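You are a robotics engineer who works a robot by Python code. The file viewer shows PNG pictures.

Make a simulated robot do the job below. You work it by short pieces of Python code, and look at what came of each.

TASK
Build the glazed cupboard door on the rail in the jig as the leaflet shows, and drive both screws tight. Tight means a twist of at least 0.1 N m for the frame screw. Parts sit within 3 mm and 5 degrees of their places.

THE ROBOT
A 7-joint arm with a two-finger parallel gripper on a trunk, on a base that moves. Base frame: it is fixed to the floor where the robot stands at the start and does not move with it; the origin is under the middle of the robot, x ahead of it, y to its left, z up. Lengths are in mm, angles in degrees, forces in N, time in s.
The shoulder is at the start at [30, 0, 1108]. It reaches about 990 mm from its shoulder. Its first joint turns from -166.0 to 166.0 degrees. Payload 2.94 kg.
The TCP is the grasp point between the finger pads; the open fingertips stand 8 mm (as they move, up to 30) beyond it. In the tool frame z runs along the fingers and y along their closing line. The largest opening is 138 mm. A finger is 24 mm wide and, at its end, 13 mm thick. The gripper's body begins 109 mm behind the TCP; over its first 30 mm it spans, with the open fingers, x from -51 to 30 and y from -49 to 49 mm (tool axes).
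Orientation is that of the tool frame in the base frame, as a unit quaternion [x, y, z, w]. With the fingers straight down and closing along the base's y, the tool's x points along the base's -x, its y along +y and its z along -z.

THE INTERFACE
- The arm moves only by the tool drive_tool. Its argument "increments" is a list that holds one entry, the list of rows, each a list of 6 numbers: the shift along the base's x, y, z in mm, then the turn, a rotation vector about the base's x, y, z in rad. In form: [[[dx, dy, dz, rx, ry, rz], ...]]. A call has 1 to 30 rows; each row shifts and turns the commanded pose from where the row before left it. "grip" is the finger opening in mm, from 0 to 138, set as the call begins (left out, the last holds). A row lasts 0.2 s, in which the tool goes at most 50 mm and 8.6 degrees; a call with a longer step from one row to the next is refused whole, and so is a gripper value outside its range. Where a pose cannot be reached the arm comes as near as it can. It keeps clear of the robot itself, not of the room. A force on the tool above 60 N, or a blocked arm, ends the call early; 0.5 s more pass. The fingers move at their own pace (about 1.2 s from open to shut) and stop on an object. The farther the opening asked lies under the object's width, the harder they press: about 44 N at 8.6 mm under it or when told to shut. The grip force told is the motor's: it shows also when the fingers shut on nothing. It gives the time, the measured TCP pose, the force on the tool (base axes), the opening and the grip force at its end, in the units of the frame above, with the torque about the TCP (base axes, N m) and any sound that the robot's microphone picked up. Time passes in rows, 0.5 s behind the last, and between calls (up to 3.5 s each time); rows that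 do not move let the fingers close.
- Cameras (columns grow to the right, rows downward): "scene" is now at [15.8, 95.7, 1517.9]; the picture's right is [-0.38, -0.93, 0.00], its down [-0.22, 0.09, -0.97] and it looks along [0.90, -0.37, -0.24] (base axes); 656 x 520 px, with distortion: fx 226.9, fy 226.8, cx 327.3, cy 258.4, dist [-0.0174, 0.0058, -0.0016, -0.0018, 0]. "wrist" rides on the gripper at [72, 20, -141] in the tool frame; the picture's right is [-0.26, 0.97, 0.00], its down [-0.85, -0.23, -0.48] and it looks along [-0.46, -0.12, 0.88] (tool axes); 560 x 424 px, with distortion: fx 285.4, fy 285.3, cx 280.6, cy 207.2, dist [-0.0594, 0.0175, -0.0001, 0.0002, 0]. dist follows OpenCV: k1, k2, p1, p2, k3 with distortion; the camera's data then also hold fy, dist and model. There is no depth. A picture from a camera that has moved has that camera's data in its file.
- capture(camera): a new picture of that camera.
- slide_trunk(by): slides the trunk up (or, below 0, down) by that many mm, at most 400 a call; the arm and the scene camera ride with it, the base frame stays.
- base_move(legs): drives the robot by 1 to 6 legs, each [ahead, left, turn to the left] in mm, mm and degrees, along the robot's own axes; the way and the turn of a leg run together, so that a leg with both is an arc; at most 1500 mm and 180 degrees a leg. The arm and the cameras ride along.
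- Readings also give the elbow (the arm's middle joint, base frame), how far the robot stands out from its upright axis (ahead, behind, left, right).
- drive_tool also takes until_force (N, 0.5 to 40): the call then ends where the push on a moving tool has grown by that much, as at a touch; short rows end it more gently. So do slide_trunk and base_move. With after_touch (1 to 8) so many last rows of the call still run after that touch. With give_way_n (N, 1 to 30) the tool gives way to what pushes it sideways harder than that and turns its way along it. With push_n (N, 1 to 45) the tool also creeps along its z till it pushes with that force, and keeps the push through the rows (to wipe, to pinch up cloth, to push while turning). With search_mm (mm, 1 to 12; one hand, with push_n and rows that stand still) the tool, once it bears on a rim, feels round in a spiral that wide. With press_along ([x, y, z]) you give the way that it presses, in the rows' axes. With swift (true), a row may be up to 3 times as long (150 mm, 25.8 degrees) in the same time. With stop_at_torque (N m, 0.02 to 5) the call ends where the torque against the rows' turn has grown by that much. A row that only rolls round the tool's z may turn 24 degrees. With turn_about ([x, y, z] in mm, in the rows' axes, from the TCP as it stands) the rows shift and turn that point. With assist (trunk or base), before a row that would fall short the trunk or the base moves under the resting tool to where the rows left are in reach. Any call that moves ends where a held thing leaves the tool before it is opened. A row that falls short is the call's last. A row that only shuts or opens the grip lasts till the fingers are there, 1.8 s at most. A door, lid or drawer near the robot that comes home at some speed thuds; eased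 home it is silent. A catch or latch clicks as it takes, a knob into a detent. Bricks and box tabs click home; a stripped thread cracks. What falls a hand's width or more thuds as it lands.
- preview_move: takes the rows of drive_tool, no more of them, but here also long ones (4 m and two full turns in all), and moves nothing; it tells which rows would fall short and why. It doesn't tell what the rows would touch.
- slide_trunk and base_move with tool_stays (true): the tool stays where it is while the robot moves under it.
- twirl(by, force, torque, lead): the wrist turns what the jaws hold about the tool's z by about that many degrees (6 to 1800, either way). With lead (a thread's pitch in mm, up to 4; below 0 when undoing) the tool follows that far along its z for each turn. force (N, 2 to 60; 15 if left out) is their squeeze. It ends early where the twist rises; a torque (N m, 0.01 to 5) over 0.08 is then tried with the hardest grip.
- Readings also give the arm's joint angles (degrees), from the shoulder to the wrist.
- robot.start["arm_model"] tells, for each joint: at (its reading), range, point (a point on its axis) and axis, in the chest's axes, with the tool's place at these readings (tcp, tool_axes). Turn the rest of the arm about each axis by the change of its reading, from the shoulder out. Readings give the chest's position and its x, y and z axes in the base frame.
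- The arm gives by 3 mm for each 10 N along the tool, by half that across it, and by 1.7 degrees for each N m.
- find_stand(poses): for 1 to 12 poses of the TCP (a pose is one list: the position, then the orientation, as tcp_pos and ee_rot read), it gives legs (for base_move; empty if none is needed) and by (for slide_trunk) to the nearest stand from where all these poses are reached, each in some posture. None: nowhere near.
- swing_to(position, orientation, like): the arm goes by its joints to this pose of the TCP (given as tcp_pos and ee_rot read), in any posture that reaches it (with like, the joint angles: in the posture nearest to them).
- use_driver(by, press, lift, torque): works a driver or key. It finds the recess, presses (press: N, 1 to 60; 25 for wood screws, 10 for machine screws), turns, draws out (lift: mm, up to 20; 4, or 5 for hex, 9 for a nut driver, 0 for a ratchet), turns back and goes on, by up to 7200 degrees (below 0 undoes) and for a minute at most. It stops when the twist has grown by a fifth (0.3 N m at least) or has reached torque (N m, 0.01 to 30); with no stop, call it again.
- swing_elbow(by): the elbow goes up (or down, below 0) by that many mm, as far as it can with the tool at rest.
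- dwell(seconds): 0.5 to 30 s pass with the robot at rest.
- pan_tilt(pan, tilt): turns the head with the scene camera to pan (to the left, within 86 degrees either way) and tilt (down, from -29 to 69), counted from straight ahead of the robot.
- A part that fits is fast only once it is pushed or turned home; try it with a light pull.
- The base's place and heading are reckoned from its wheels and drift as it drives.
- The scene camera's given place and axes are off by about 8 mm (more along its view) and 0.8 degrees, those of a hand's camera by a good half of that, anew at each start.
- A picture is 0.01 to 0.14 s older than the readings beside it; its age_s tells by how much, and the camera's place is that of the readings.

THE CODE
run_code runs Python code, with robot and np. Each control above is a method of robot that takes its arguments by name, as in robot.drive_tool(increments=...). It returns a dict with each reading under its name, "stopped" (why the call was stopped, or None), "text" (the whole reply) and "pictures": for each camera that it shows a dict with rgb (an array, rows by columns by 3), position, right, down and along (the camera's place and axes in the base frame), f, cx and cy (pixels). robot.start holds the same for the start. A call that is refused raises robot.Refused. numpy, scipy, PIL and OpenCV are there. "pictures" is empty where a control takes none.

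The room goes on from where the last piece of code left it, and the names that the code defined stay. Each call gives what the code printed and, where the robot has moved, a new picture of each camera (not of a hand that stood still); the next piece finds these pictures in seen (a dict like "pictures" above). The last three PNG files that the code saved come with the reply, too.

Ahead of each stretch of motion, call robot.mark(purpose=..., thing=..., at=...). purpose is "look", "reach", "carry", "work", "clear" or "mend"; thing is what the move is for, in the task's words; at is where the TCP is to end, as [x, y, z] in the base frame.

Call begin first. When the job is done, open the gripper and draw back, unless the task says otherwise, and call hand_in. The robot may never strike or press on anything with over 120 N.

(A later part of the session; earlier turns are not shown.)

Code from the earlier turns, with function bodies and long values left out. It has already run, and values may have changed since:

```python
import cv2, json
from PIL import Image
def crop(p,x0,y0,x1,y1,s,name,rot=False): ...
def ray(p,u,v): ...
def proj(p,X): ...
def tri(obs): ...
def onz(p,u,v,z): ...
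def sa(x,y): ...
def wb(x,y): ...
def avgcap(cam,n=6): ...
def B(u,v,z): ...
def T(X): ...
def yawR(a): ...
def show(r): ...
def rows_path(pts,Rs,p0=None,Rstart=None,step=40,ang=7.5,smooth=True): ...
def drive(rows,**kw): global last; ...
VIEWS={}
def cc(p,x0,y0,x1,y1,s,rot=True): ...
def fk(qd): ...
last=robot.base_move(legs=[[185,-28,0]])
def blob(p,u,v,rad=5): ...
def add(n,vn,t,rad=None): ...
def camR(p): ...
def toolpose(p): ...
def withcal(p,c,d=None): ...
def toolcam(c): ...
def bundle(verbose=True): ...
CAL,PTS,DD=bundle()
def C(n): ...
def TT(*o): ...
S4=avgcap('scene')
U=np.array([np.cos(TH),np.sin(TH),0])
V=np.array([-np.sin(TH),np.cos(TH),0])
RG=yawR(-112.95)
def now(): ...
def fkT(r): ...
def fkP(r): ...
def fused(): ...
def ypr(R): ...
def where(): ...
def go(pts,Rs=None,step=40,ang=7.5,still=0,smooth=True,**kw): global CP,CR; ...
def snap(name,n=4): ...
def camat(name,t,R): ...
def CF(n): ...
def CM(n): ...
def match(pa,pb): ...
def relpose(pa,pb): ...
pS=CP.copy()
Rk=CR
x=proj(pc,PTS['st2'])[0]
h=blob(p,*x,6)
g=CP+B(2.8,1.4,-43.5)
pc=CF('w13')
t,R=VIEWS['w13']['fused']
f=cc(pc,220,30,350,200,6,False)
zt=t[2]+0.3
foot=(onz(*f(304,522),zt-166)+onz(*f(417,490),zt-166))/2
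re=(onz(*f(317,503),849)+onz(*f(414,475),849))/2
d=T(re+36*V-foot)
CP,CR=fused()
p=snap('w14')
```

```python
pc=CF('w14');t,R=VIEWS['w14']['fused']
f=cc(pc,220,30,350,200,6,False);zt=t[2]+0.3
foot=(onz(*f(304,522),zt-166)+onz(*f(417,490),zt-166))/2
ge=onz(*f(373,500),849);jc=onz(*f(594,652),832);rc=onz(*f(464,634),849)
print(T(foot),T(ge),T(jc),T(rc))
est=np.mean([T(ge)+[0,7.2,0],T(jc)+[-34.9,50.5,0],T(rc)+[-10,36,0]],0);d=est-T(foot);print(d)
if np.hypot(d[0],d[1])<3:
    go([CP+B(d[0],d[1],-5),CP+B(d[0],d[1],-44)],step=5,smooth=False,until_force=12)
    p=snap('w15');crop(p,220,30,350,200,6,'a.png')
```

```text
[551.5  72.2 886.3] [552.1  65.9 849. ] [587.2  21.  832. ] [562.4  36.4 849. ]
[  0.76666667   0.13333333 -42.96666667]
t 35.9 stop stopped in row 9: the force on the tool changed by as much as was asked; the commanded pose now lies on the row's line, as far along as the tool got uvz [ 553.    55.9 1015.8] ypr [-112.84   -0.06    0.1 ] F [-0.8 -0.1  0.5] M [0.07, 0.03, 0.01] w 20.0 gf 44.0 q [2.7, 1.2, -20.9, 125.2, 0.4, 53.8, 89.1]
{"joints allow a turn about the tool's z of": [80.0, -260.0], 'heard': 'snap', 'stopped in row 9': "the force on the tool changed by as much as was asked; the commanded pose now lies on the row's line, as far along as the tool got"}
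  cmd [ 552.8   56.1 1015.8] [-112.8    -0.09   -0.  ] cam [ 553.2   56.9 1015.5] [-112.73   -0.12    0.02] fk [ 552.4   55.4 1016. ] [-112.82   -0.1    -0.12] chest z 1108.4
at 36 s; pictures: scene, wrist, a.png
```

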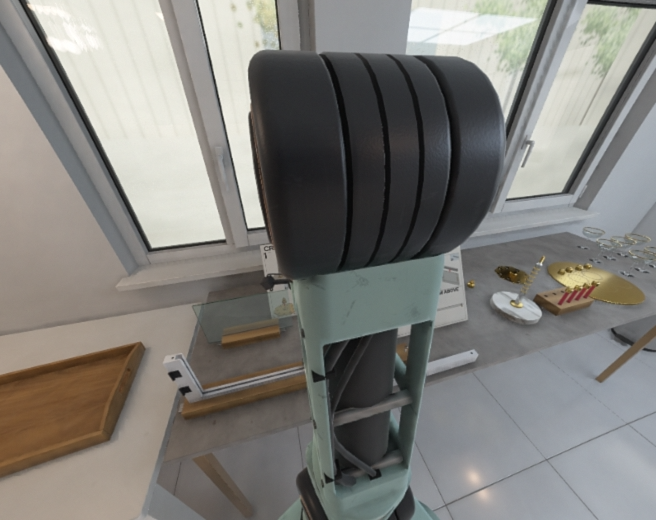

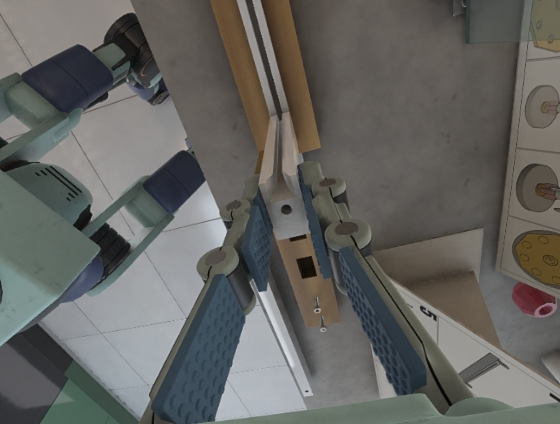

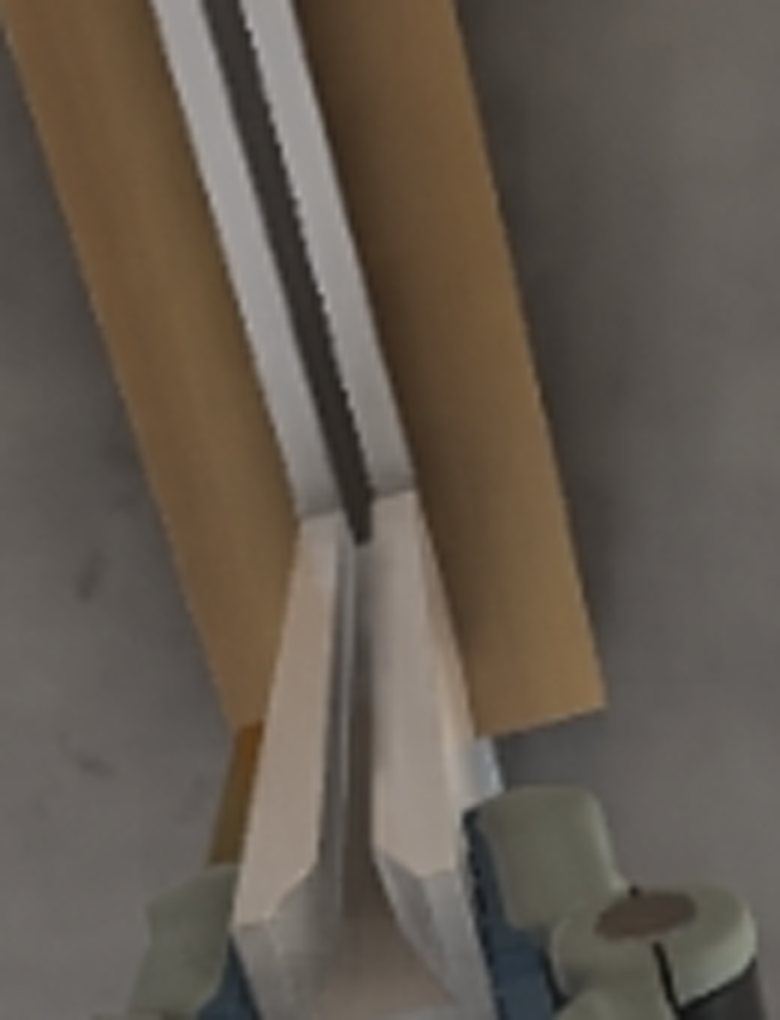

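```python
robot.mark(purpose='work',thing='handle stile',at=CP.tolist())
pS=CP.copy();Rk=CR
go([pS+[0,0,-5.5]],[Rk],step=3,smooth=False,still=2)
go([pS+[0,0,2.0]],[Rk],step=4,smooth=False,still=3)
go([pS+[0,0,-1.5]],[Rk],step=4,smooth=False)
crop(VIEWS['w7'],410,40,560,370,3.5,'a.png')
crop(VIEWS['w6'],410,10,560,340,3.5,'b.png')
crop(VIEWS['w0'],360,295,510,410,7,'c.png',True)
```

```text
t 36.9 stop None uvz [ 553.    55.9 1015.8] ypr [-112.84   -0.06    0.1 ] F [-0.2 -0.3 12.9] M [0.1, 0.23, 0.02] w 20.0 gf 43.8 q [2.7, 1.4, -20.9, 125.1, 0.5, 53.7, 89.0]
{'mean force': [-1.13, -0.17, 13.12], "joints allow a turn about the tool's z of": [80.0, -260.0]}
  cmd [ 552.8   56.1 1010.3] [-112.8    -0.09   -0.  ] cam [ 553.1   56.9 1015.5] [-112.73   -0.11    0.04] fk [ 553.    56.2 1015. ] [-112.78   -0.09   -0.05] chest z 1107.7
t 38.0 stop None uvz [ 553.6   55.2 1015.3] ypr [-112.84   -0.16    0.03] F [-0.2  0.7 -3.5] M [0.02, 0.06, -0.02] w 20.0 gf 43.6 q [2.7, 1.1, -20.8, 125.1, 0.2, 53.9, 89.3]
{'mean force': [0.14, 0.92, -2.93], "joints allow a turn about the tool's z of": [80.0, -260.0]}
  cmd [ 552.8   56.1 1017.8] [-112.8    -0.09   -0.  ] cam [ 552.1   56.7 1018.1] [-112.9    -0.21   -0.06] fk [ 552.5   56.1 1016.8] [-112.8    -0.23   -0.03] chest z 1108.2
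t 38.4 stop None uvz [ 552.6   55.  1015.6] ypr [-112.84   -0.1    -0.06] F [-0.6  1.1  2.5] M [0.07, 0.15, 0.04] w 20.0 gf 43.5 q [2.7, 1.3, -20.9, 125.1, 0.4, 53.7, 89.0]
{"joints allow a turn about the tool's z of": [80.0, -260.0]}
  cmd [ 552.8   56.1 1014.3] [-112.8    -0.09   -0.  ] cam [ 552.4   56.1 1016.1] [-112.79   -0.14   -0.05] fk [ 552.9   55.9 1015.9] [-112.72   -0.12   -0.  ] chest z 1108.3
at 38 s; pictures: scene, wrist, a.png, b.png, c.png
```

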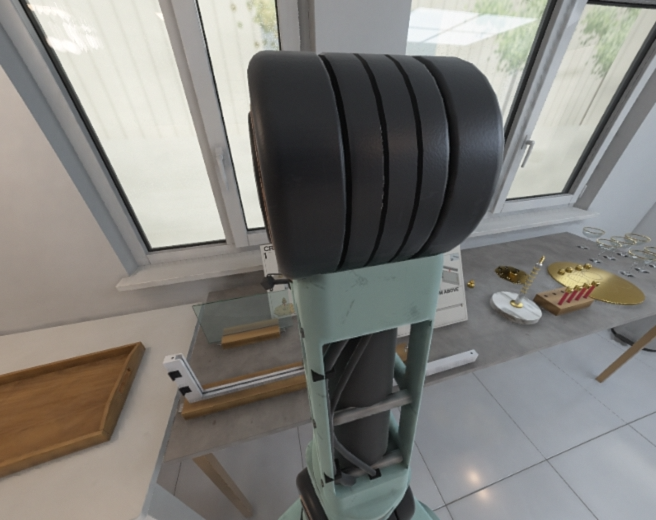

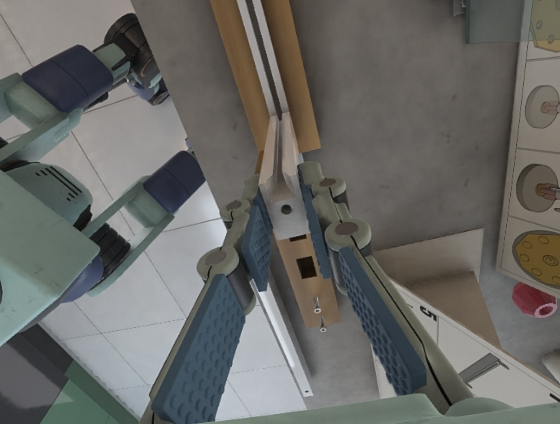

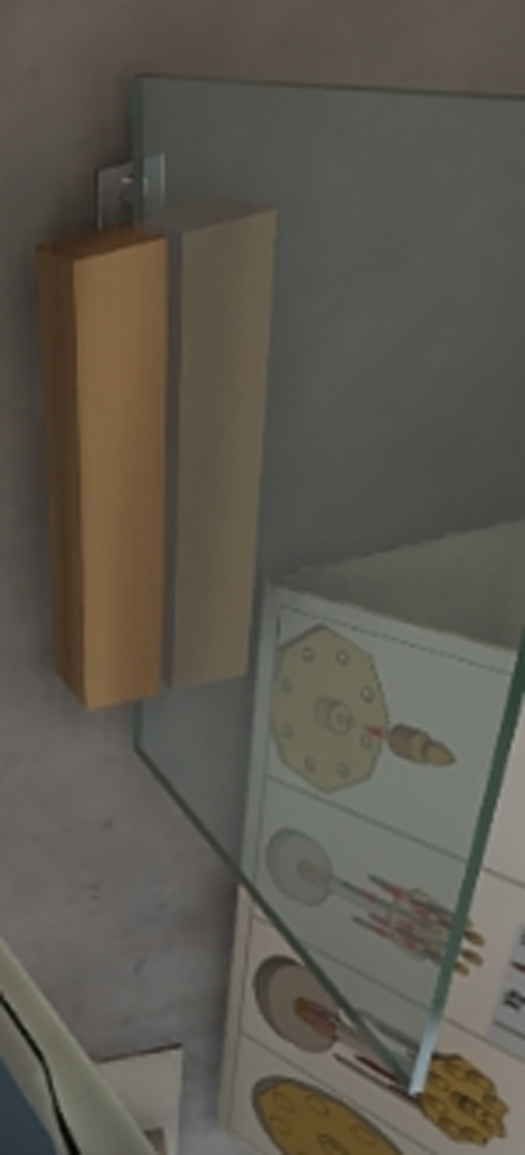

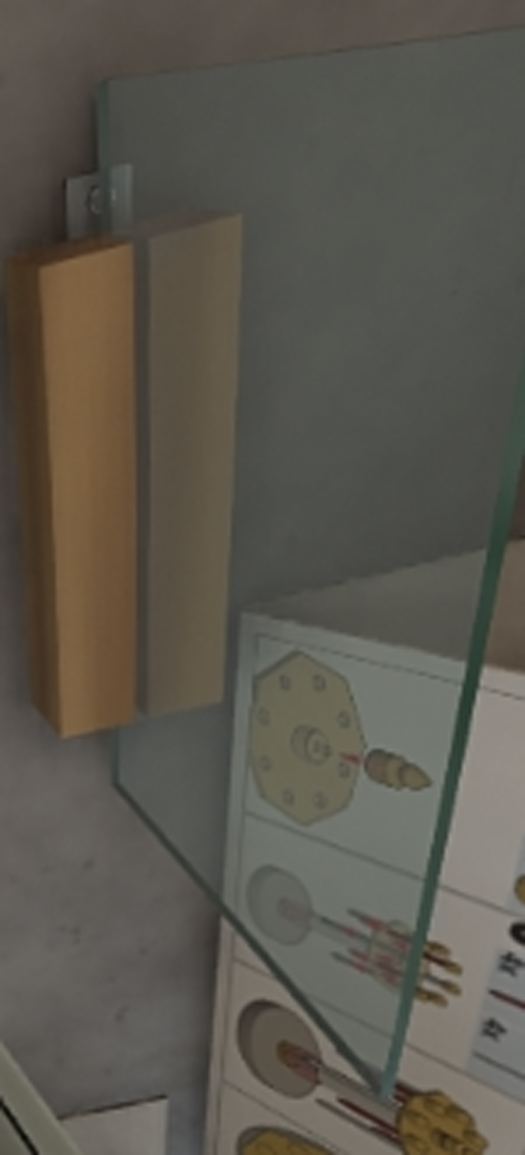

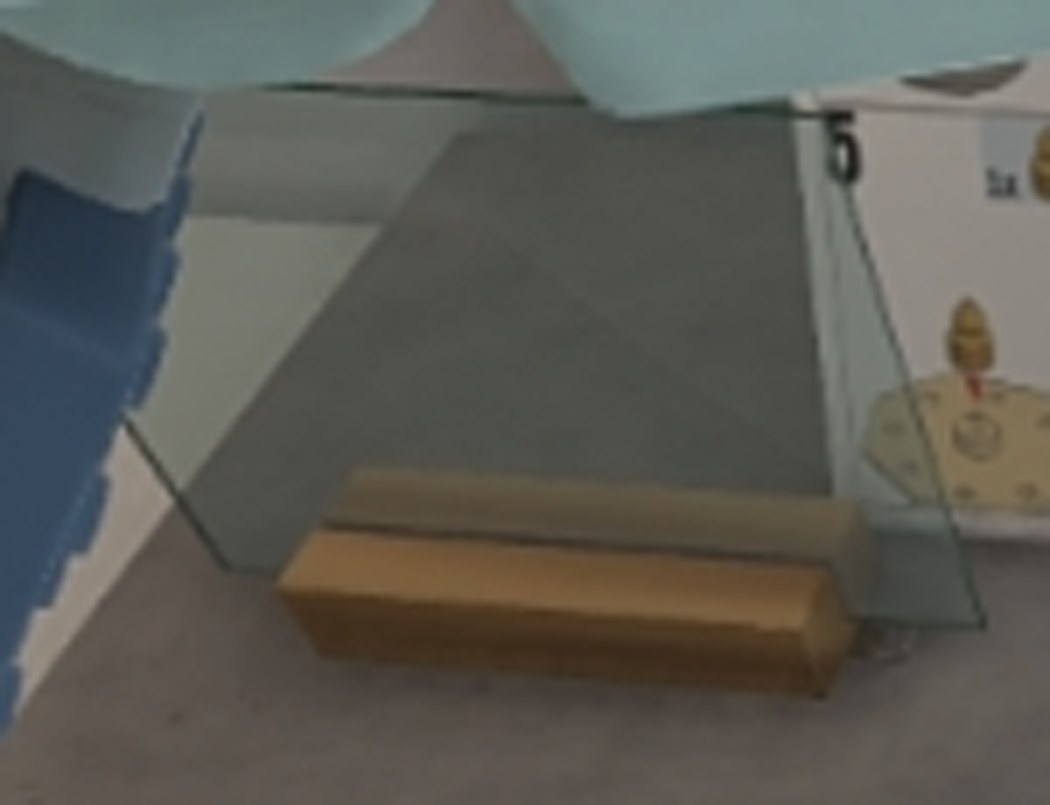

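```python
a=cc(CF('w7'),410,40,560,370,3.5,False);b=cc(CF('w6'),410,10,560,340,3.5,False);c=cc(C('w0'),360,295,510,410,7)
f2=cc(C('w2'),0,0,560,424,2)
print('BL',TT(a(137,76),b(102,82),c(228,570)))
print('BR',TT(a(138,748),b(117,786),c(985,627),(CF('w15'),466.5,42.5),f2(220,556)))
print('TR',TT(a(417,1094),b(388,1099),c(824,116),f2(57,456)))
print('holder',TT(a(75,261),b(40,267),c(278,589)),TT(a(87,710),b(61,737),c(806,634)))
print('top edge',T(onz(*b(520,420),993)),T(onz(*a(520,680),993)))
print('lamp leaflet foot',T(onz(*b(243,612),803)))
s=cc(S4,170,280,320,430,7,False)
for xy in [(156,183),(822,66),(274,440),(861,320)]:
    o,d=ray(*s(*xy));print(T(o+d*(762-o@U)/(d@U)))
```

```text
BL (array([761.5, 387.8, 808.4]), [1.0, 0.6, 0.4])
BR (array([761.7,  86.9, 809.2]), [1.0, 1.4, 1.2, 0.5, 1.5])
TR (array([762.3,  86. , 990.7]), [0.7, 0.6, 0.6, 0.6])
holder (array([727.8, 336.7, 830.6]), [0.9, 0.3, 0.6]) (array([728.5, 135.7, 828.7]), [0.6, 0.6, 0.1])
top edge [759.9 313.7 993. ] [758.5 258.9 993. ]
lamp leaflet foot [822.1 161.1 803. ]
[762.  386.4 979.6]
[762.   88.6 982.7]
[762.  384.5 799.7]
[762.   84.7 800.4]
at 38 s; pictures: none, as the robot has not moved
```

```python
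robot.mark(purpose='clear',thing='handle stile',at=B(553,56,1058).tolist())
drive([[0.]*6],grip=40)
p=snap('w16');print('right stile hole',T(onz(CF('w16'),*blob(p,286,208,7),1015.8)))
p=VIEWS['w10'];print('left stile hole',T(onz(CF('w10'),*blob(p,288,205,7),1015.8)))
CP,CR=fused()
robot.mark(purpose='reach',thing='glass pane',at=B(762,237,988).tolist())
go([B(553,56,1056),B(580,80,1066),B(750,227,1045),B(762,237,1032)],step=36)
p=snap('w17');crop(p,200,0,400,424,2.5,'a.png')
print(proj(CF('w17'),[B(762,86.3,991),B(762,237,991),B(762,320,991)]))
```

```text
t 39.6 stop None uvz [ 552.5   55.1 1015.6] ypr [-112.84   -0.06    0.1 ] F [ 0.1  1.  -0.2] M [-0.04, 0.01, -0.01] w 40.3 gf 0.0 q [2.7, 1.2, -20.9, 125.2, 0.4, 53.7, 89.1]
{'mean force': [-0.33, 0.25, -0.44], "joints allow a turn about the tool's z of": [80.0, -260.0]}
right stile hole [ 552.3   54.7 1015.8]
left stile hole [ 550.8  378.4 1015.8]
t 42.3 stop None uvz [ 762.   236.3 1028.1] ypr [-112.84   -0.1    -0.06] F [0.4 0.3 0.6] M [0.01, -0.02, 0.0] w 40.3 gf 0.1 q [-3.2, 36.5, -13.4, 72.6, 8.2, 71.9, 102.7]
{"joints allow a turn about the tool's z of": [80.0, -300.0]}
  cmd [ 762.  237. 1032.] [-112.95    0.      0.  ] cam [ 761.2  239.1 1027.9] [-112.77   -0.15   -0.08] fk [ 761.6  238.1 1029.1] [-112.8    -0.13   -0.01] chest z 1108.2
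[[328.62463686 329.51029502]
 [285.8929696  179.94732527]
 [244.80521194  37.41609546]]
at 42 s; pictures: scene, wrist, a.png
```

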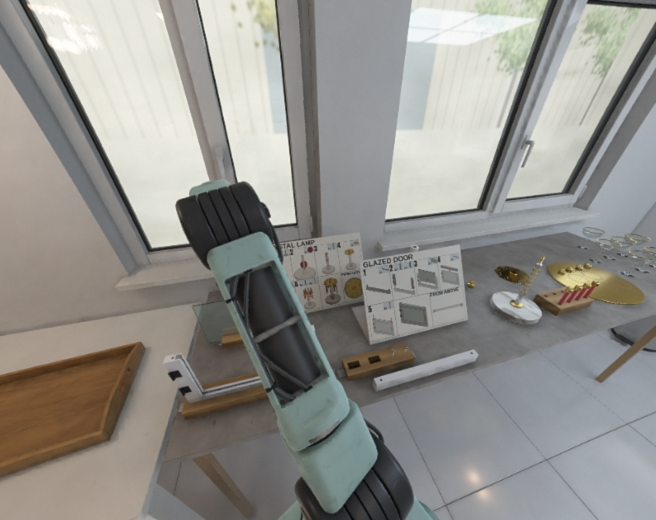

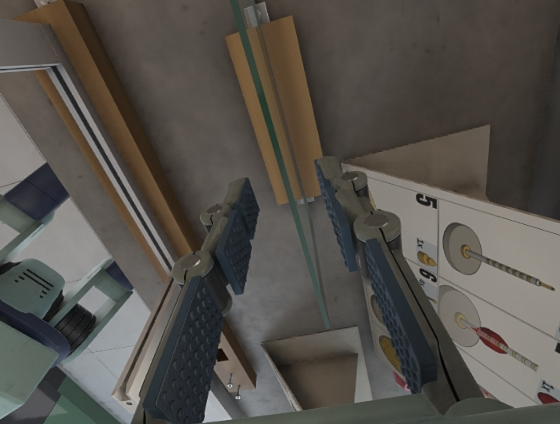

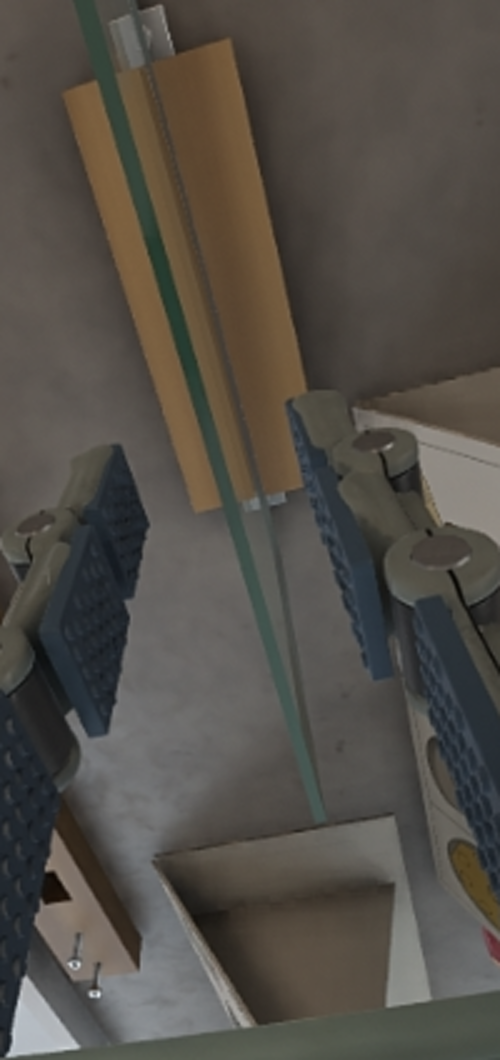

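```python
pc=CF('w17');f=cc(pc,200,0,400,424,2.5,False)
e1=T(onz(*f(84,0),991));e2=T(onz(*f(321,822),991));print(e1,e2,T(onz(*f(212,450),991)))
CP,CR=fused()
g=B(761.3,237.2,987.5)
go([g+[0,0,20],g],step=18,grip=26)
drive([[0.]*6],grip=0);where()
p=snap('w18');crop(p,200,0,400,424,2.5,'a.png')
```

```text
[761.7 337.2 991. ] [761.8  87.8 991. ] [761.2 237.4 991. ]
t 43.8 stop None uvz [762.6 236.1 988.2] ypr [-113.41    0.32   -0.07] F [-0.3 -0.1 -0.2] M [-0.03, 0.02, 0.0] w 26.1 gf 0.0 q [-2.9, 38.3, -13.1, 76.4, 9.2, 66.2, 102.2]
{"joints allow a turn about the tool's z of": [90.0, -310.0]}
  cmd [761.3 237.2 987.5] [-112.95    0.      0.  ] cam [762.5 236.9 988.1] [-113.33    0.35    0.01] fk [762.1 237.2 988.3] [-113.26    0.35    0.02] chest z 1108.2
t 44.5 stop None uvz [762.8 236.  988.1] ypr [-113.16    0.25    0.03] F [ 0.6  0.8 -0.4] M [0.0, -0.01, 0.07] w 3.9 gf 40.8 q [-2.9, 38.3, -13.1, 76.4, 9.2, 66.2, 102.1]
{'mean force': [-0.01, 0.14, -0.08], "joints allow a turn about the tool's z of": [90.0, -310.0]}
  cmd [761.3 237.2 987.5] [-112.95    0.      0.  ] cam [762.7 236.7 987.9] [-113.21    0.36    0.03] fk [762.1 237.2 988.3] [-113.16    0.36    0.01] chest z 1108.2
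at 45 s; pictures: scene, wrist, a.png
```

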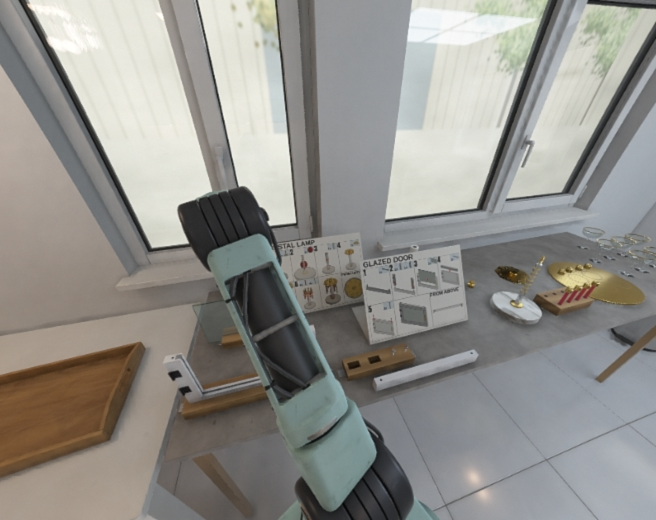

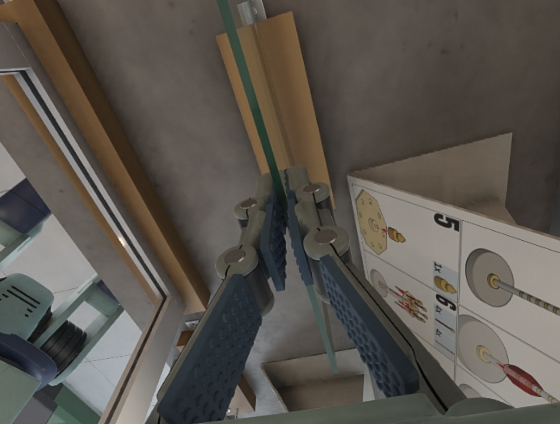

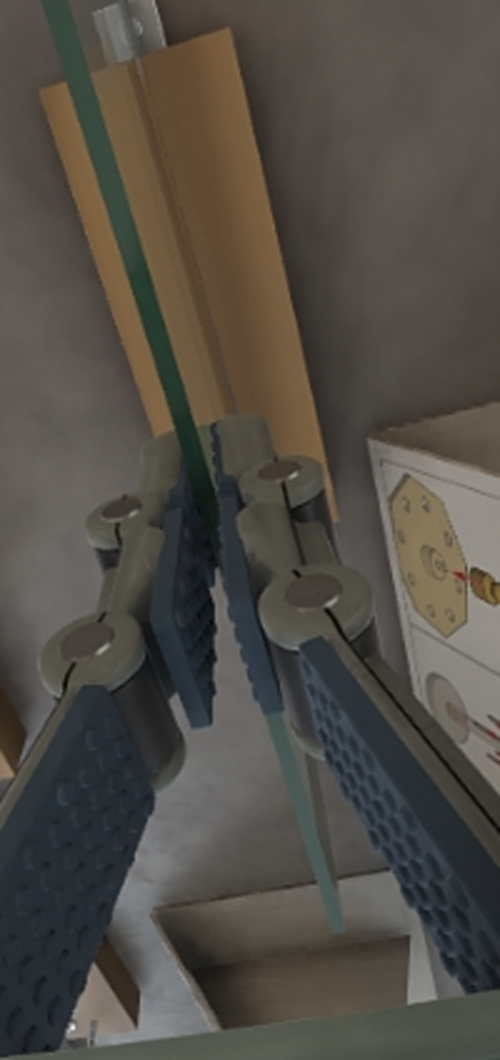

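```python
CP,CR=fused();Rg=CR
PANE_T=CR.inv().apply(np.array([B(761.7,87.2,809),B(761.5,388,809)])-CP);print(PANE_T)
robot.mark(purpose='carry',thing='glass pane',at=B(552,217,1020).tolist())
p0=CP.copy();e=B(552.5,216.6,1211)
rows=rows_path([p0+[0,0,36]],[Rg],CP,CR,step=12,smooth=False)+rows_path([B(755,236,1055),B(650,224,1195),B(605,220,1218),e],[Rg]*4,p0+[0,0,36],CR,step=26)
pv=robot.preview_move(increments=[rows]);print(pv['text'])
```

```text
[[-150.45287504   -0.31218155  178.25702282]
 [ 150.33920836   -1.6953876   179.95681828]]
every row is in reach
at 45 s; pictures: scene, wrist
```

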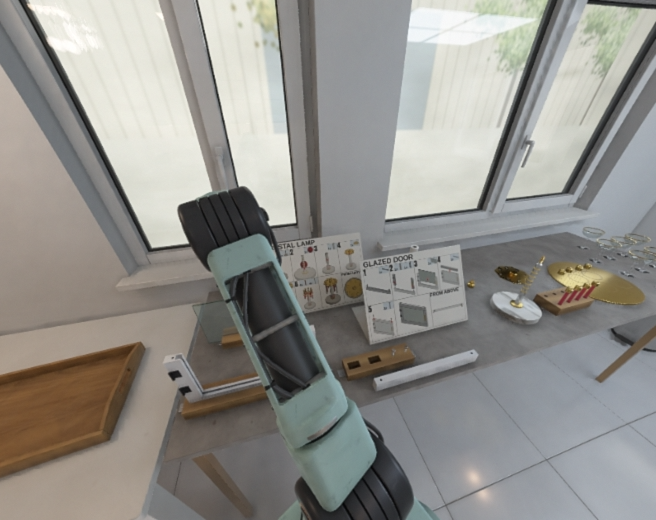

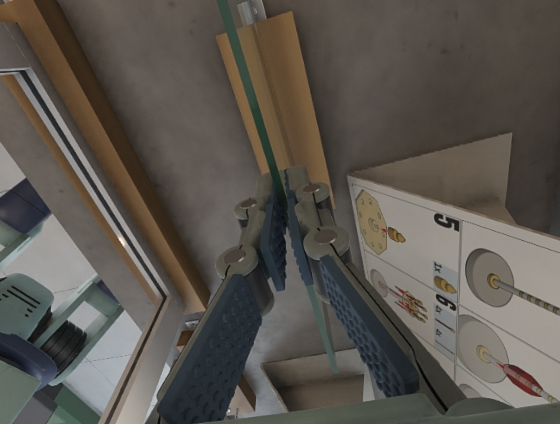

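```python
drive(rows+[[0.]*6]*2);CP,CR=e,Rg;where()
p=snap('w19');pc=CF('w19');t,R=p['fused']
print([T(t+R.apply(x)) for x in PANE_T])
def overlay(pc,pts,x0,y0,x1,y1,s,name):
    im=cv2.resize(pc['rgb'][y0:y1,x0:x1],None,fx=s,fy=s,interpolation=cv2.INTER_CUBIC).copy()
    for x,y in (proj(pc,pts)-[x0,y0]+.5)*s-.5: cv2.circle(im,(int(round(x)),int(round(y))),2,(255,0,0),-1)
    Image.fromarray(im).save(name)
JIG=[B(518.5,21.8,832),B(587.9,22.3,832)]+[B(552.7,v,849) for v in range(80,360,20)]+[B(552.5+a,55+b,1015.8) for a in(-10,10) for b in(-18,18)]+[PTS[k] for k in('rl','rr','sc1','sc2')]
overlay(pc,JIG+[t+R.apply(PANE_T[0]+(PANE_T[1]-PANE_T[0])*k) for k in np.linspace(0,1,7)],210,0,390,400,3,'a.png')
S6=avgcap('scene');crop(S6,110,200,370,430,4,'b.png')
```

```text
t 48.4 stop None uvz [ 553.   215.9 1212.1] ypr [-113.26    0.32   -0.07] F [ 0.1  0.7 -5.2] M [0.01, 0.0, 0.02] w 3.9 gf 42.2 q [-13.6, -1.3, -12.0, 94.5, 0.0, 86.8, 115.0]
{'mean force': [-0.38, 0.49, -5.48], "joints allow a turn about the tool's z of": [50.0, -280.0]}
  cmd [ 552.5  216.6 1211. ] [-113.18    0.32    0.02] cam [ 552.6  216.4 1211.2] [-113.23    0.24   -0.06] fk [ 552.5  215.7 1211.2] [-113.29    0.23   -0.16] chest z 1108.2
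[array([ 551.3,   66.4, 1032.6]), array([ 551.5,  367.2, 1032.2])]
at 48 s; pictures: scene, wrist, a.png, b.png
```

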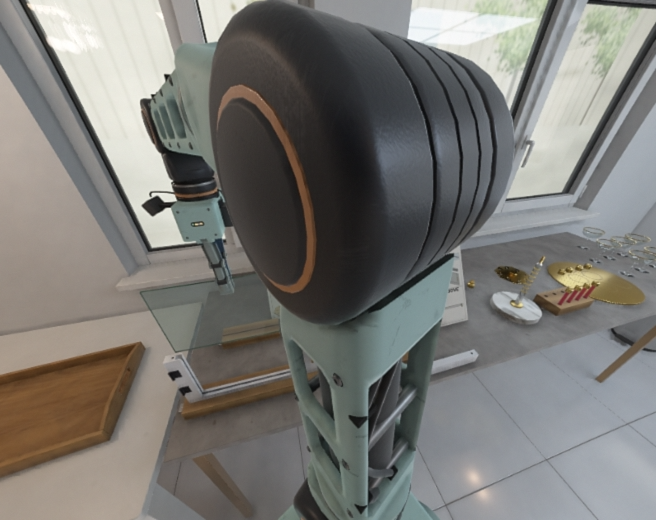

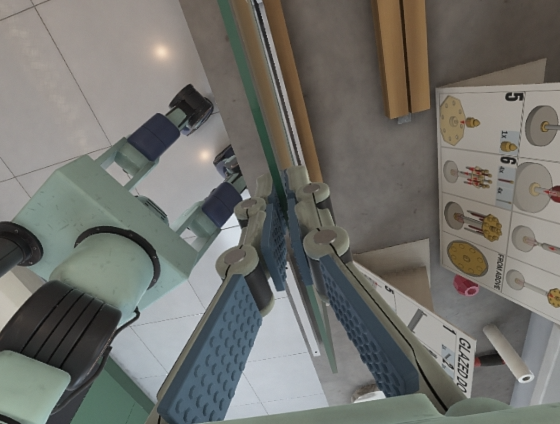

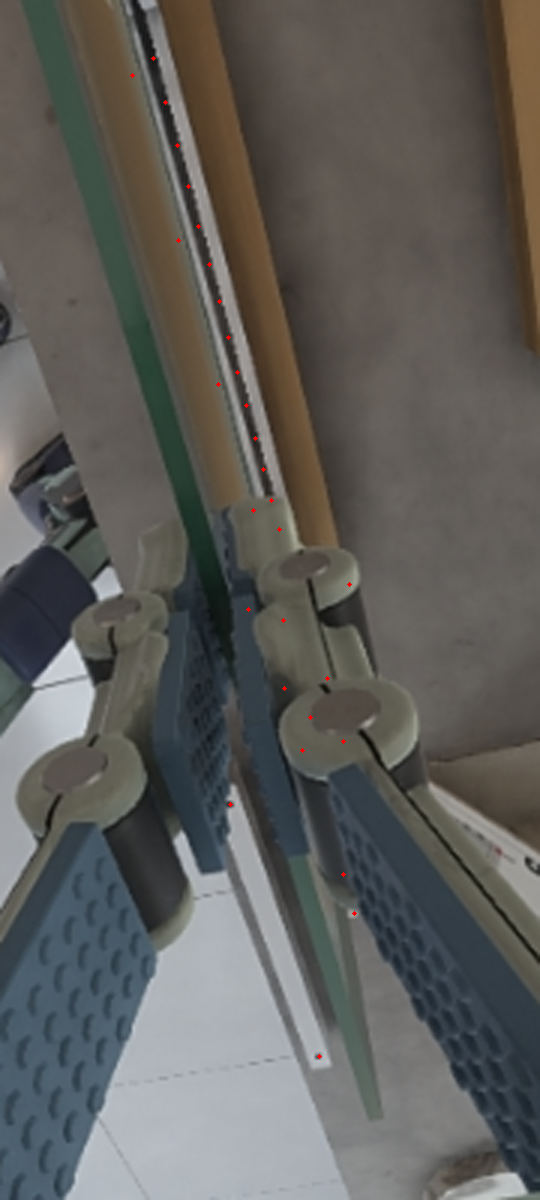

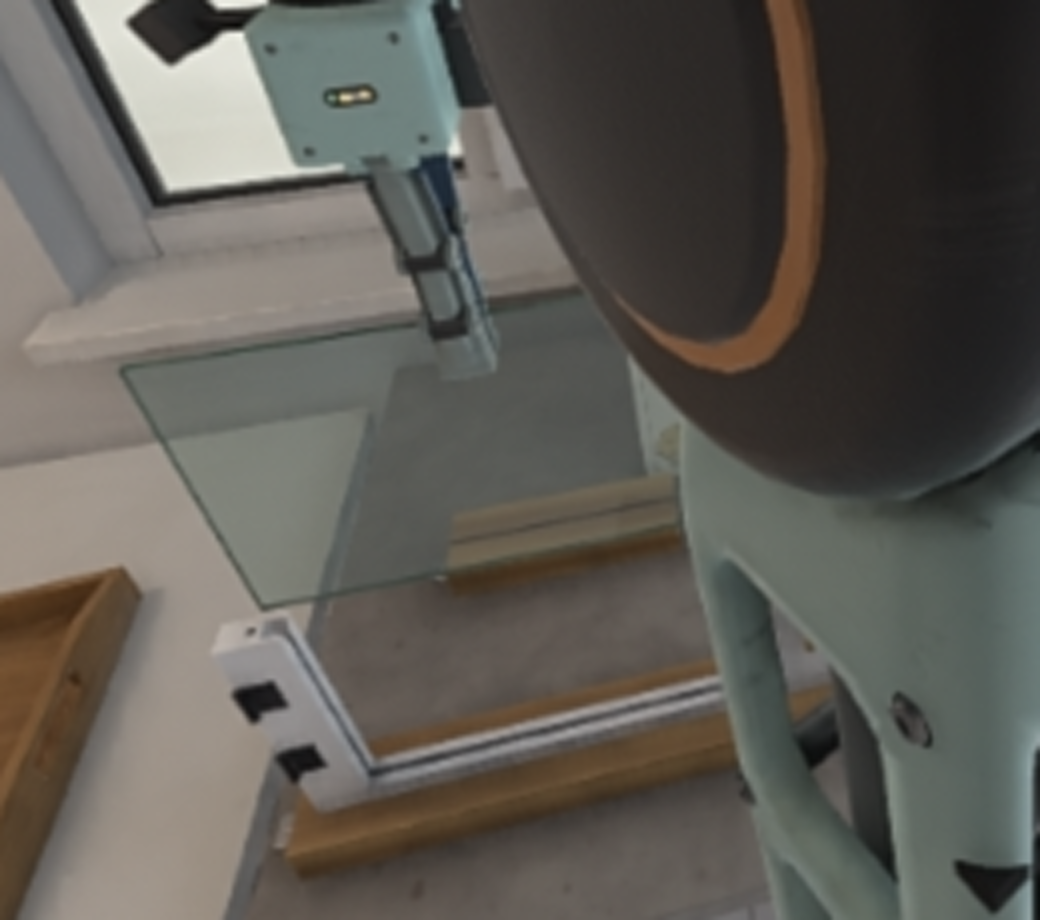

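```python
crop(VIEWS['w19'],440,300,550,410,9,'a.png')
go([CP+B(0,0.4,-12),CP+B(0,0.4,-70)],[Rg]*2,step=10,smooth=False,until_force=6)
S6=avgcap('scene');crop(S6,110,200,370,430,4,'b.png');p=snap('w20');crop(p,450,314,560,424,9,'c.png')
```

```text
t 51.6 stop None uvz [ 552.5  216.7 1140.2] ypr [-113.      0.29   -0.22] F [-0.7 -0.4 -4.6] M [-0.03, 0.02, 0.12] w 3.9 gf 41.8 q [-13.4, -0.6, -11.7, 105.3, 0.1, 75.3, 114.8]
{"joints allow a turn about the tool's z of": [50.0, -280.0]}
  cmd [ 552.5  217.  1141. ] [-113.18    0.32    0.02] cam [ 552.9  217.  1139.9] [-113.08    0.23   -0.04] fk [ 552.   217.  1140.7] [-113.01    0.2    -0.12] chest z 1108.2
at 52 s; pictures: scene, wrist, a.png, b.png, c.png
```

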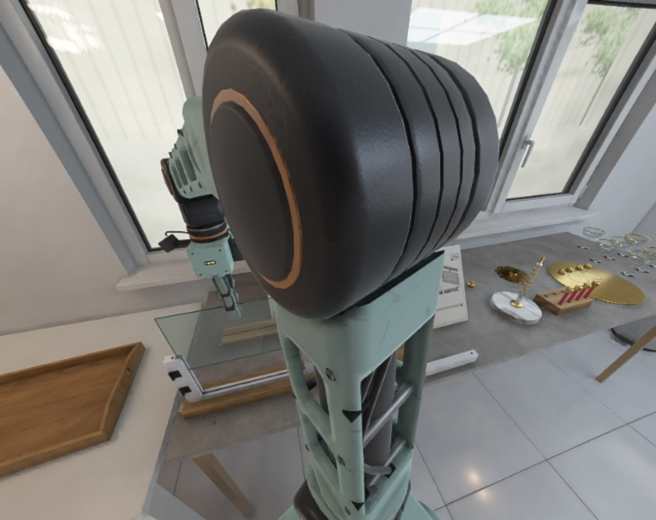

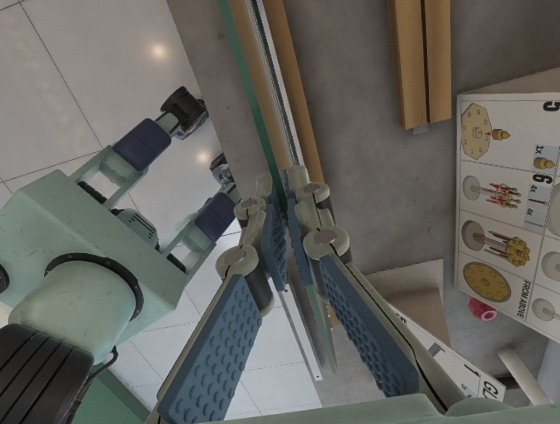

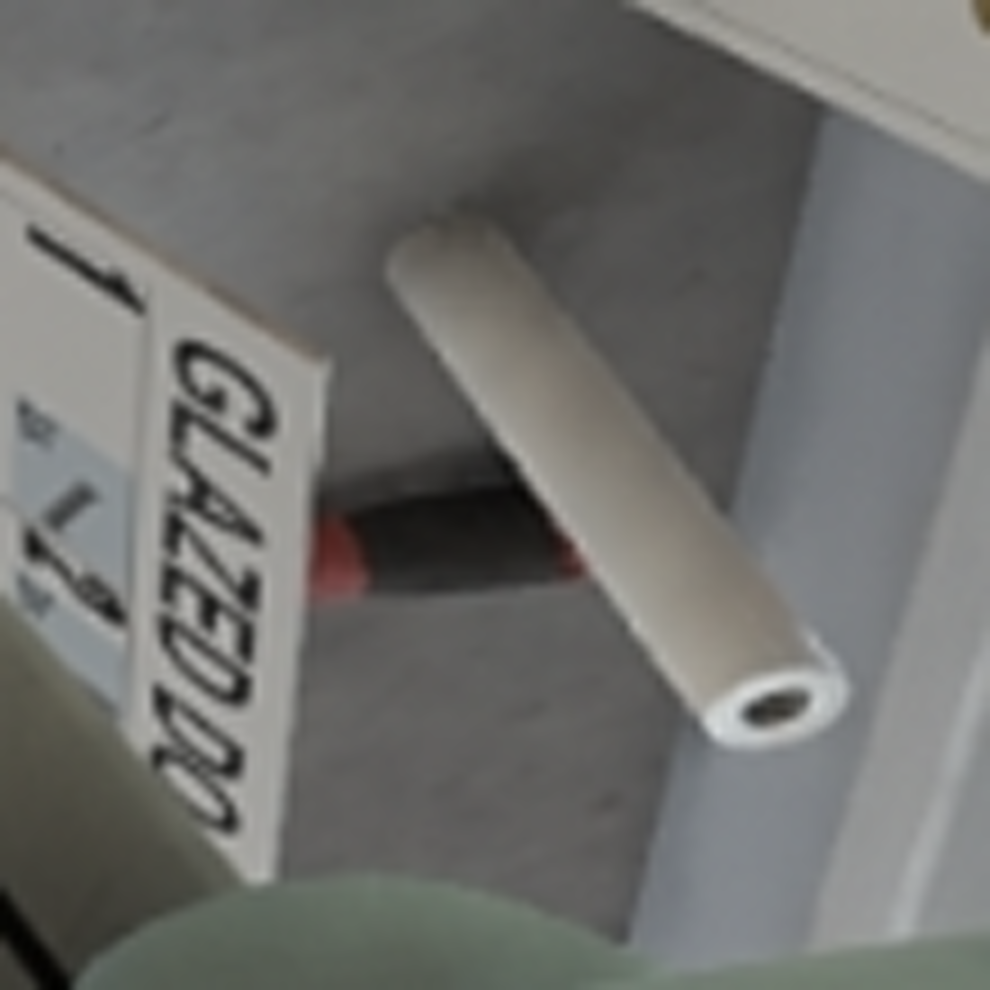

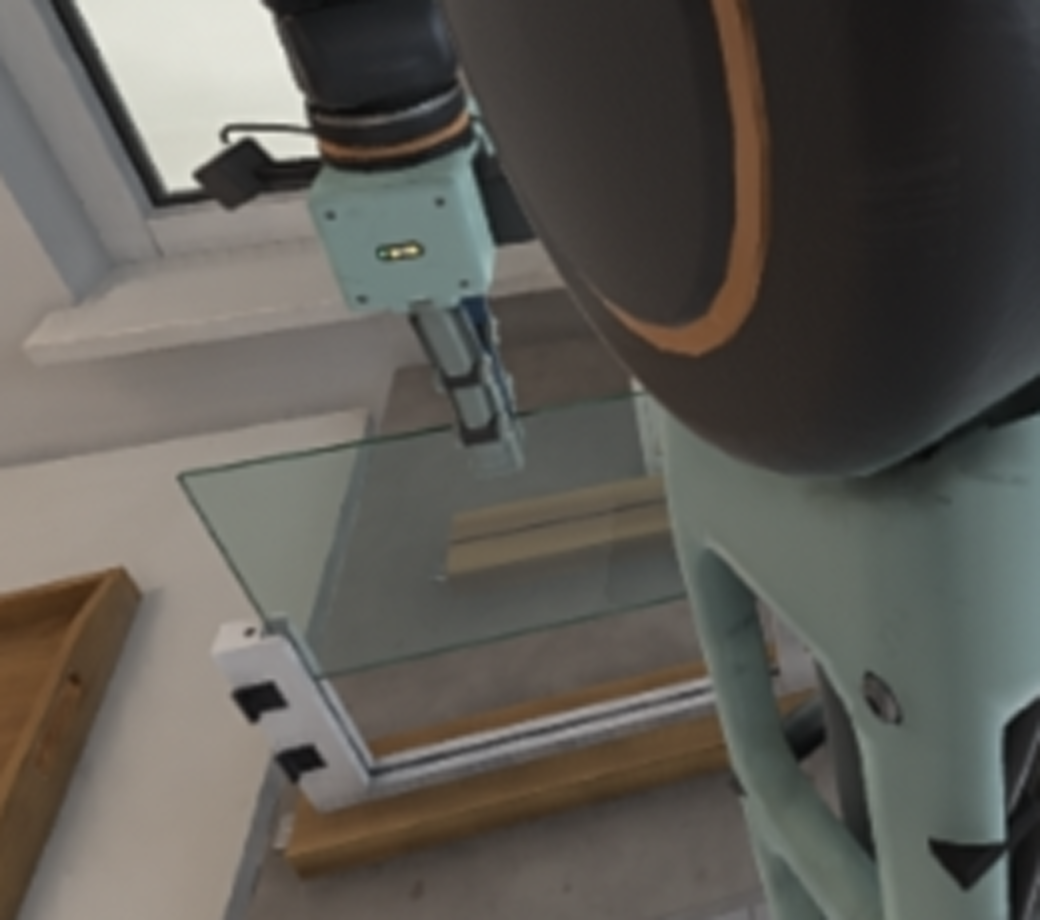

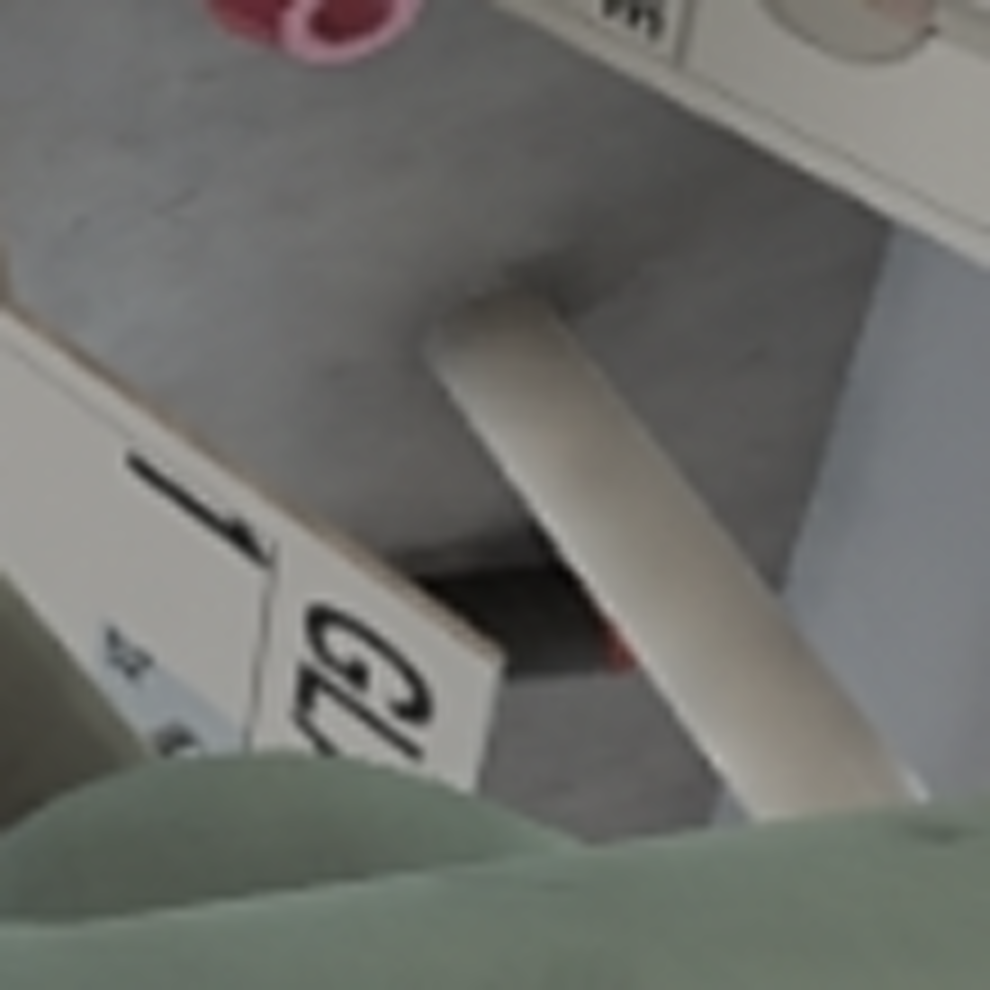

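```python
f=cc(CF('w19'),440,300,550,410,9,False);print('handle',T(onz(*f(340,555),815)),T(onz(*f(570,535),815)),'tube',T(onz(*f(445,250),803)))
go([CP+B(0,0,-128)],[Rg],step=10,smooth=False,until_force=10)
S6=avgcap('scene');crop(S6,140,300,370,430,5,'b.png');p=snap('w21');crop(p,210,0,390,424,3,'a.png')
t,R=p['fused'];print([T(t+R.apply(x)) for x in PANE_T])
```

```text
handle [ 934.4 -684.5  815. ] [1013.  -697.6  815. ] tube [ 964.7 -543.3  803. ]
t 57.3 stop stopped in row 13: the force on the tool changed by as much as was asked; the commanded pose now lies on the row's line, as far along as the tool got uvz [ 553.6  217.4 1020.1] ypr [-113.1     0.38   -0.16] F [-0.5  0.6 -2.4] M [0.05, 0.02, 0.08] w 3.9 gf 41.8 q [-12.4, 5.9, -11.6, 118.8, 1.9, 55.3, 112.9]
{"joints allow a turn about the tool's z of": [60.0, -290.0], 'stopped in row 13': "the force on the tool changed by as much as was asked; the commanded pose now lies on the row's line, as far along as the tool got"}
  cmd [ 553.   217.2 1020.6] [-113.04    0.38   -0.1 ] cam [ 552.6  217.1 1021.3] [-113.      0.35   -0.11] fk [ 552.7  217.1 1020.4] [-113.01    0.4    -0.03] chest z 1108.2
[array([552.1,  67.9, 841.4]), array([551.2, 368.7, 841.7])]
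at 57 s; pictures: scene, wrist, b.png, a.png
```

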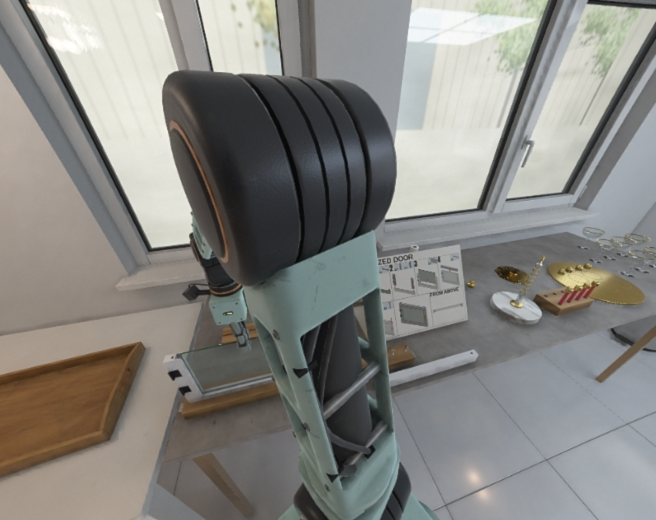

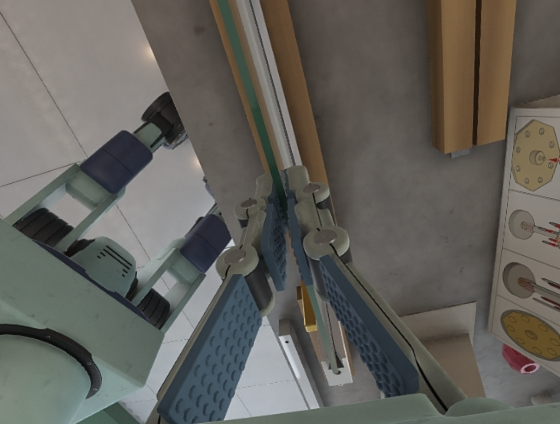

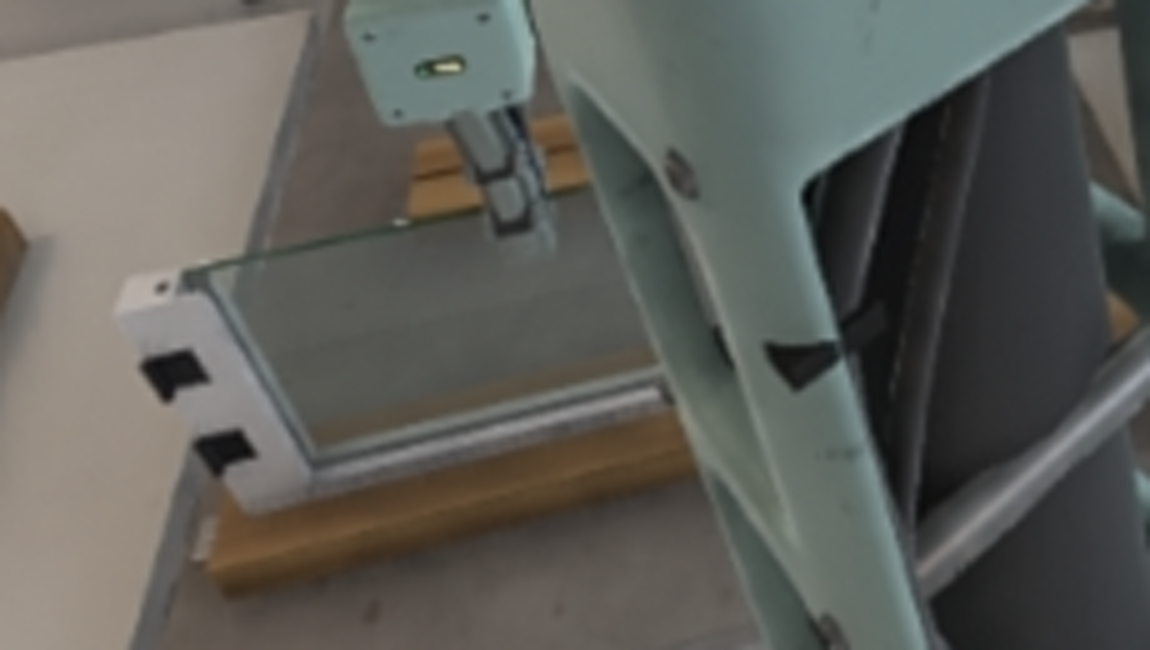

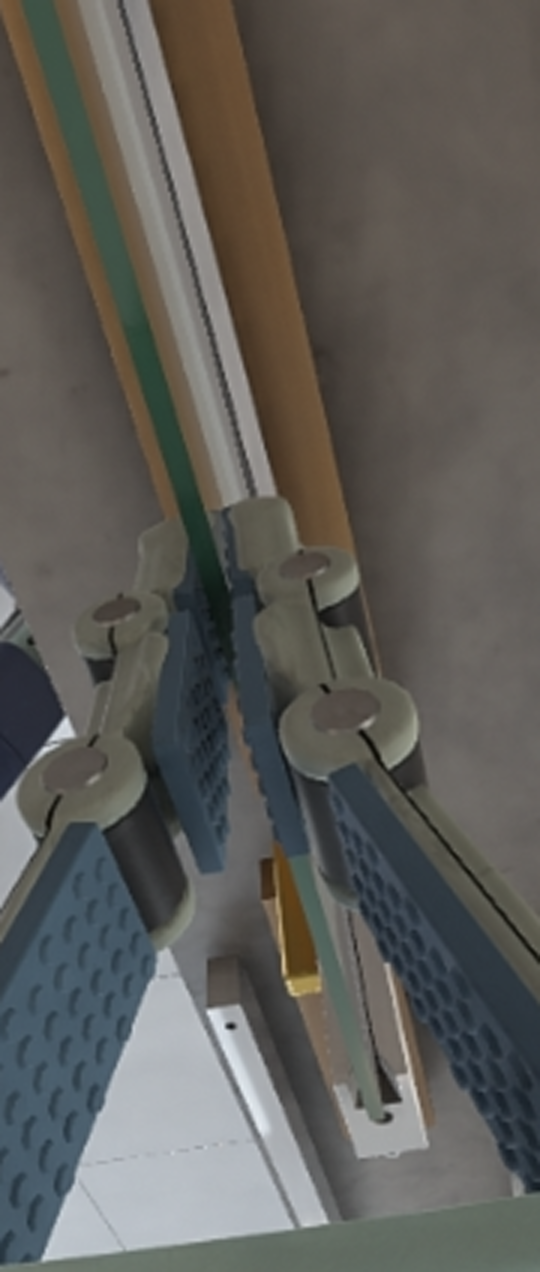

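```python
robot.mark(purpose='work',thing='glass pane',at=CP.tolist())
pS=CP.copy();Rk=CR
go([pS+[0,0,-3.0]],[Rk],step=3,smooth=False,still=2)
robot.mark(purpose='clear',thing='glass pane',at=B(553,217,1066).tolist())
drive([[0.]*6],grip=38);where();p=snap('w22')
g=B(463.2,-296.7,841)
robot.mark(purpose='reach',thing='top rail',at=g.tolist())
go([B(553,217,1064),B(535,190,1074),B(480,0,1060),B(463,-250,925),g+[0,0,46]],step=38)
p=snap('w23');pc=CF('w23')
overlay(pc,[PTS[k] for k in('rr','sc1','sc2')]+[B(463.2+a,v,836) for a in(-10,10) for v in (-220,-260,-300,-340,-476)],200,0,420,400,3,'a.png')
S6=avgcap('scene');crop(S6,140,290,370,430,5,'b.png')
```

```text
t 58.0 stop None uvz [ 552.2  216.7 1020.9] ypr [-113.1     0.35    0.09] F [-0.9  1.   4.1] M [-0.06, -0.02, 0.03] w 3.9 gf 42.1 q [-12.5, 5.7, -11.6, 119.1, 1.8, 55.1, 113.1]
{'mean force': [0.26, 0.6, 4.52], "joints allow a turn about the tool's z of": [60.0, -290.0]}
  cmd [ 553.   217.2 1017.6] [-113.04    0.38   -0.1 ] cam [ 551.5  218.  1019.5] [-113.18    0.31    0.15] fk [ 551.4  217.  1020.3] [-113.05    0.4     0.09] chest z 1108.3
t 59.6 stop None uvz [ 552.4  216.8 1021. ] ypr [-113.1     0.41   -0.  ] F [-0.9 -0.9 -0.5] M [0.0, -0.03, 0.01] w 38.4 gf 0.0 q [-12.5, 5.8, -11.6, 119.0, 1.8, 55.2, 113.1]
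{'mean force': [-0.09, -0.15, -0.74], "joints allow a turn about the tool's z of": [60.0, -290.0]}
  cmd [ 553.   217.2 1017.6] [-113.04    0.38   -0.1 ] cam [ 551.6  218.  1019.5] [-113.18    0.31    0.06] fk [ 551.7  217.  1020. ] [-113.06    0.35   -0.01] chest z 1108.2
t 64.3 stop None uvz [ 463.6 -297.3  883.9] ypr [-113.     -0.09    0.35] F [-0.4  0.4  1. ] M [0.0, -0.01, -0.04] w 38.4 gf 0.1 q [40.6, 35.8, -46.0, 115.0, 37.2, 44.5, 4.4]
{"joints allow a turn about the tool's z of": [190.0, -260.0]}
  cmd [ 463.2 -296.7  887. ] [-112.95    0.      0.  ] cam [ 463.4 -297.4  885. ] [-113.13   -0.09    0.36] fk [ 463.4 -298.2  884.4] [-113.21   -0.16    0.33] chest z 1107.8
at 64 s; pictures: scene, wrist, a.png, b.png
```

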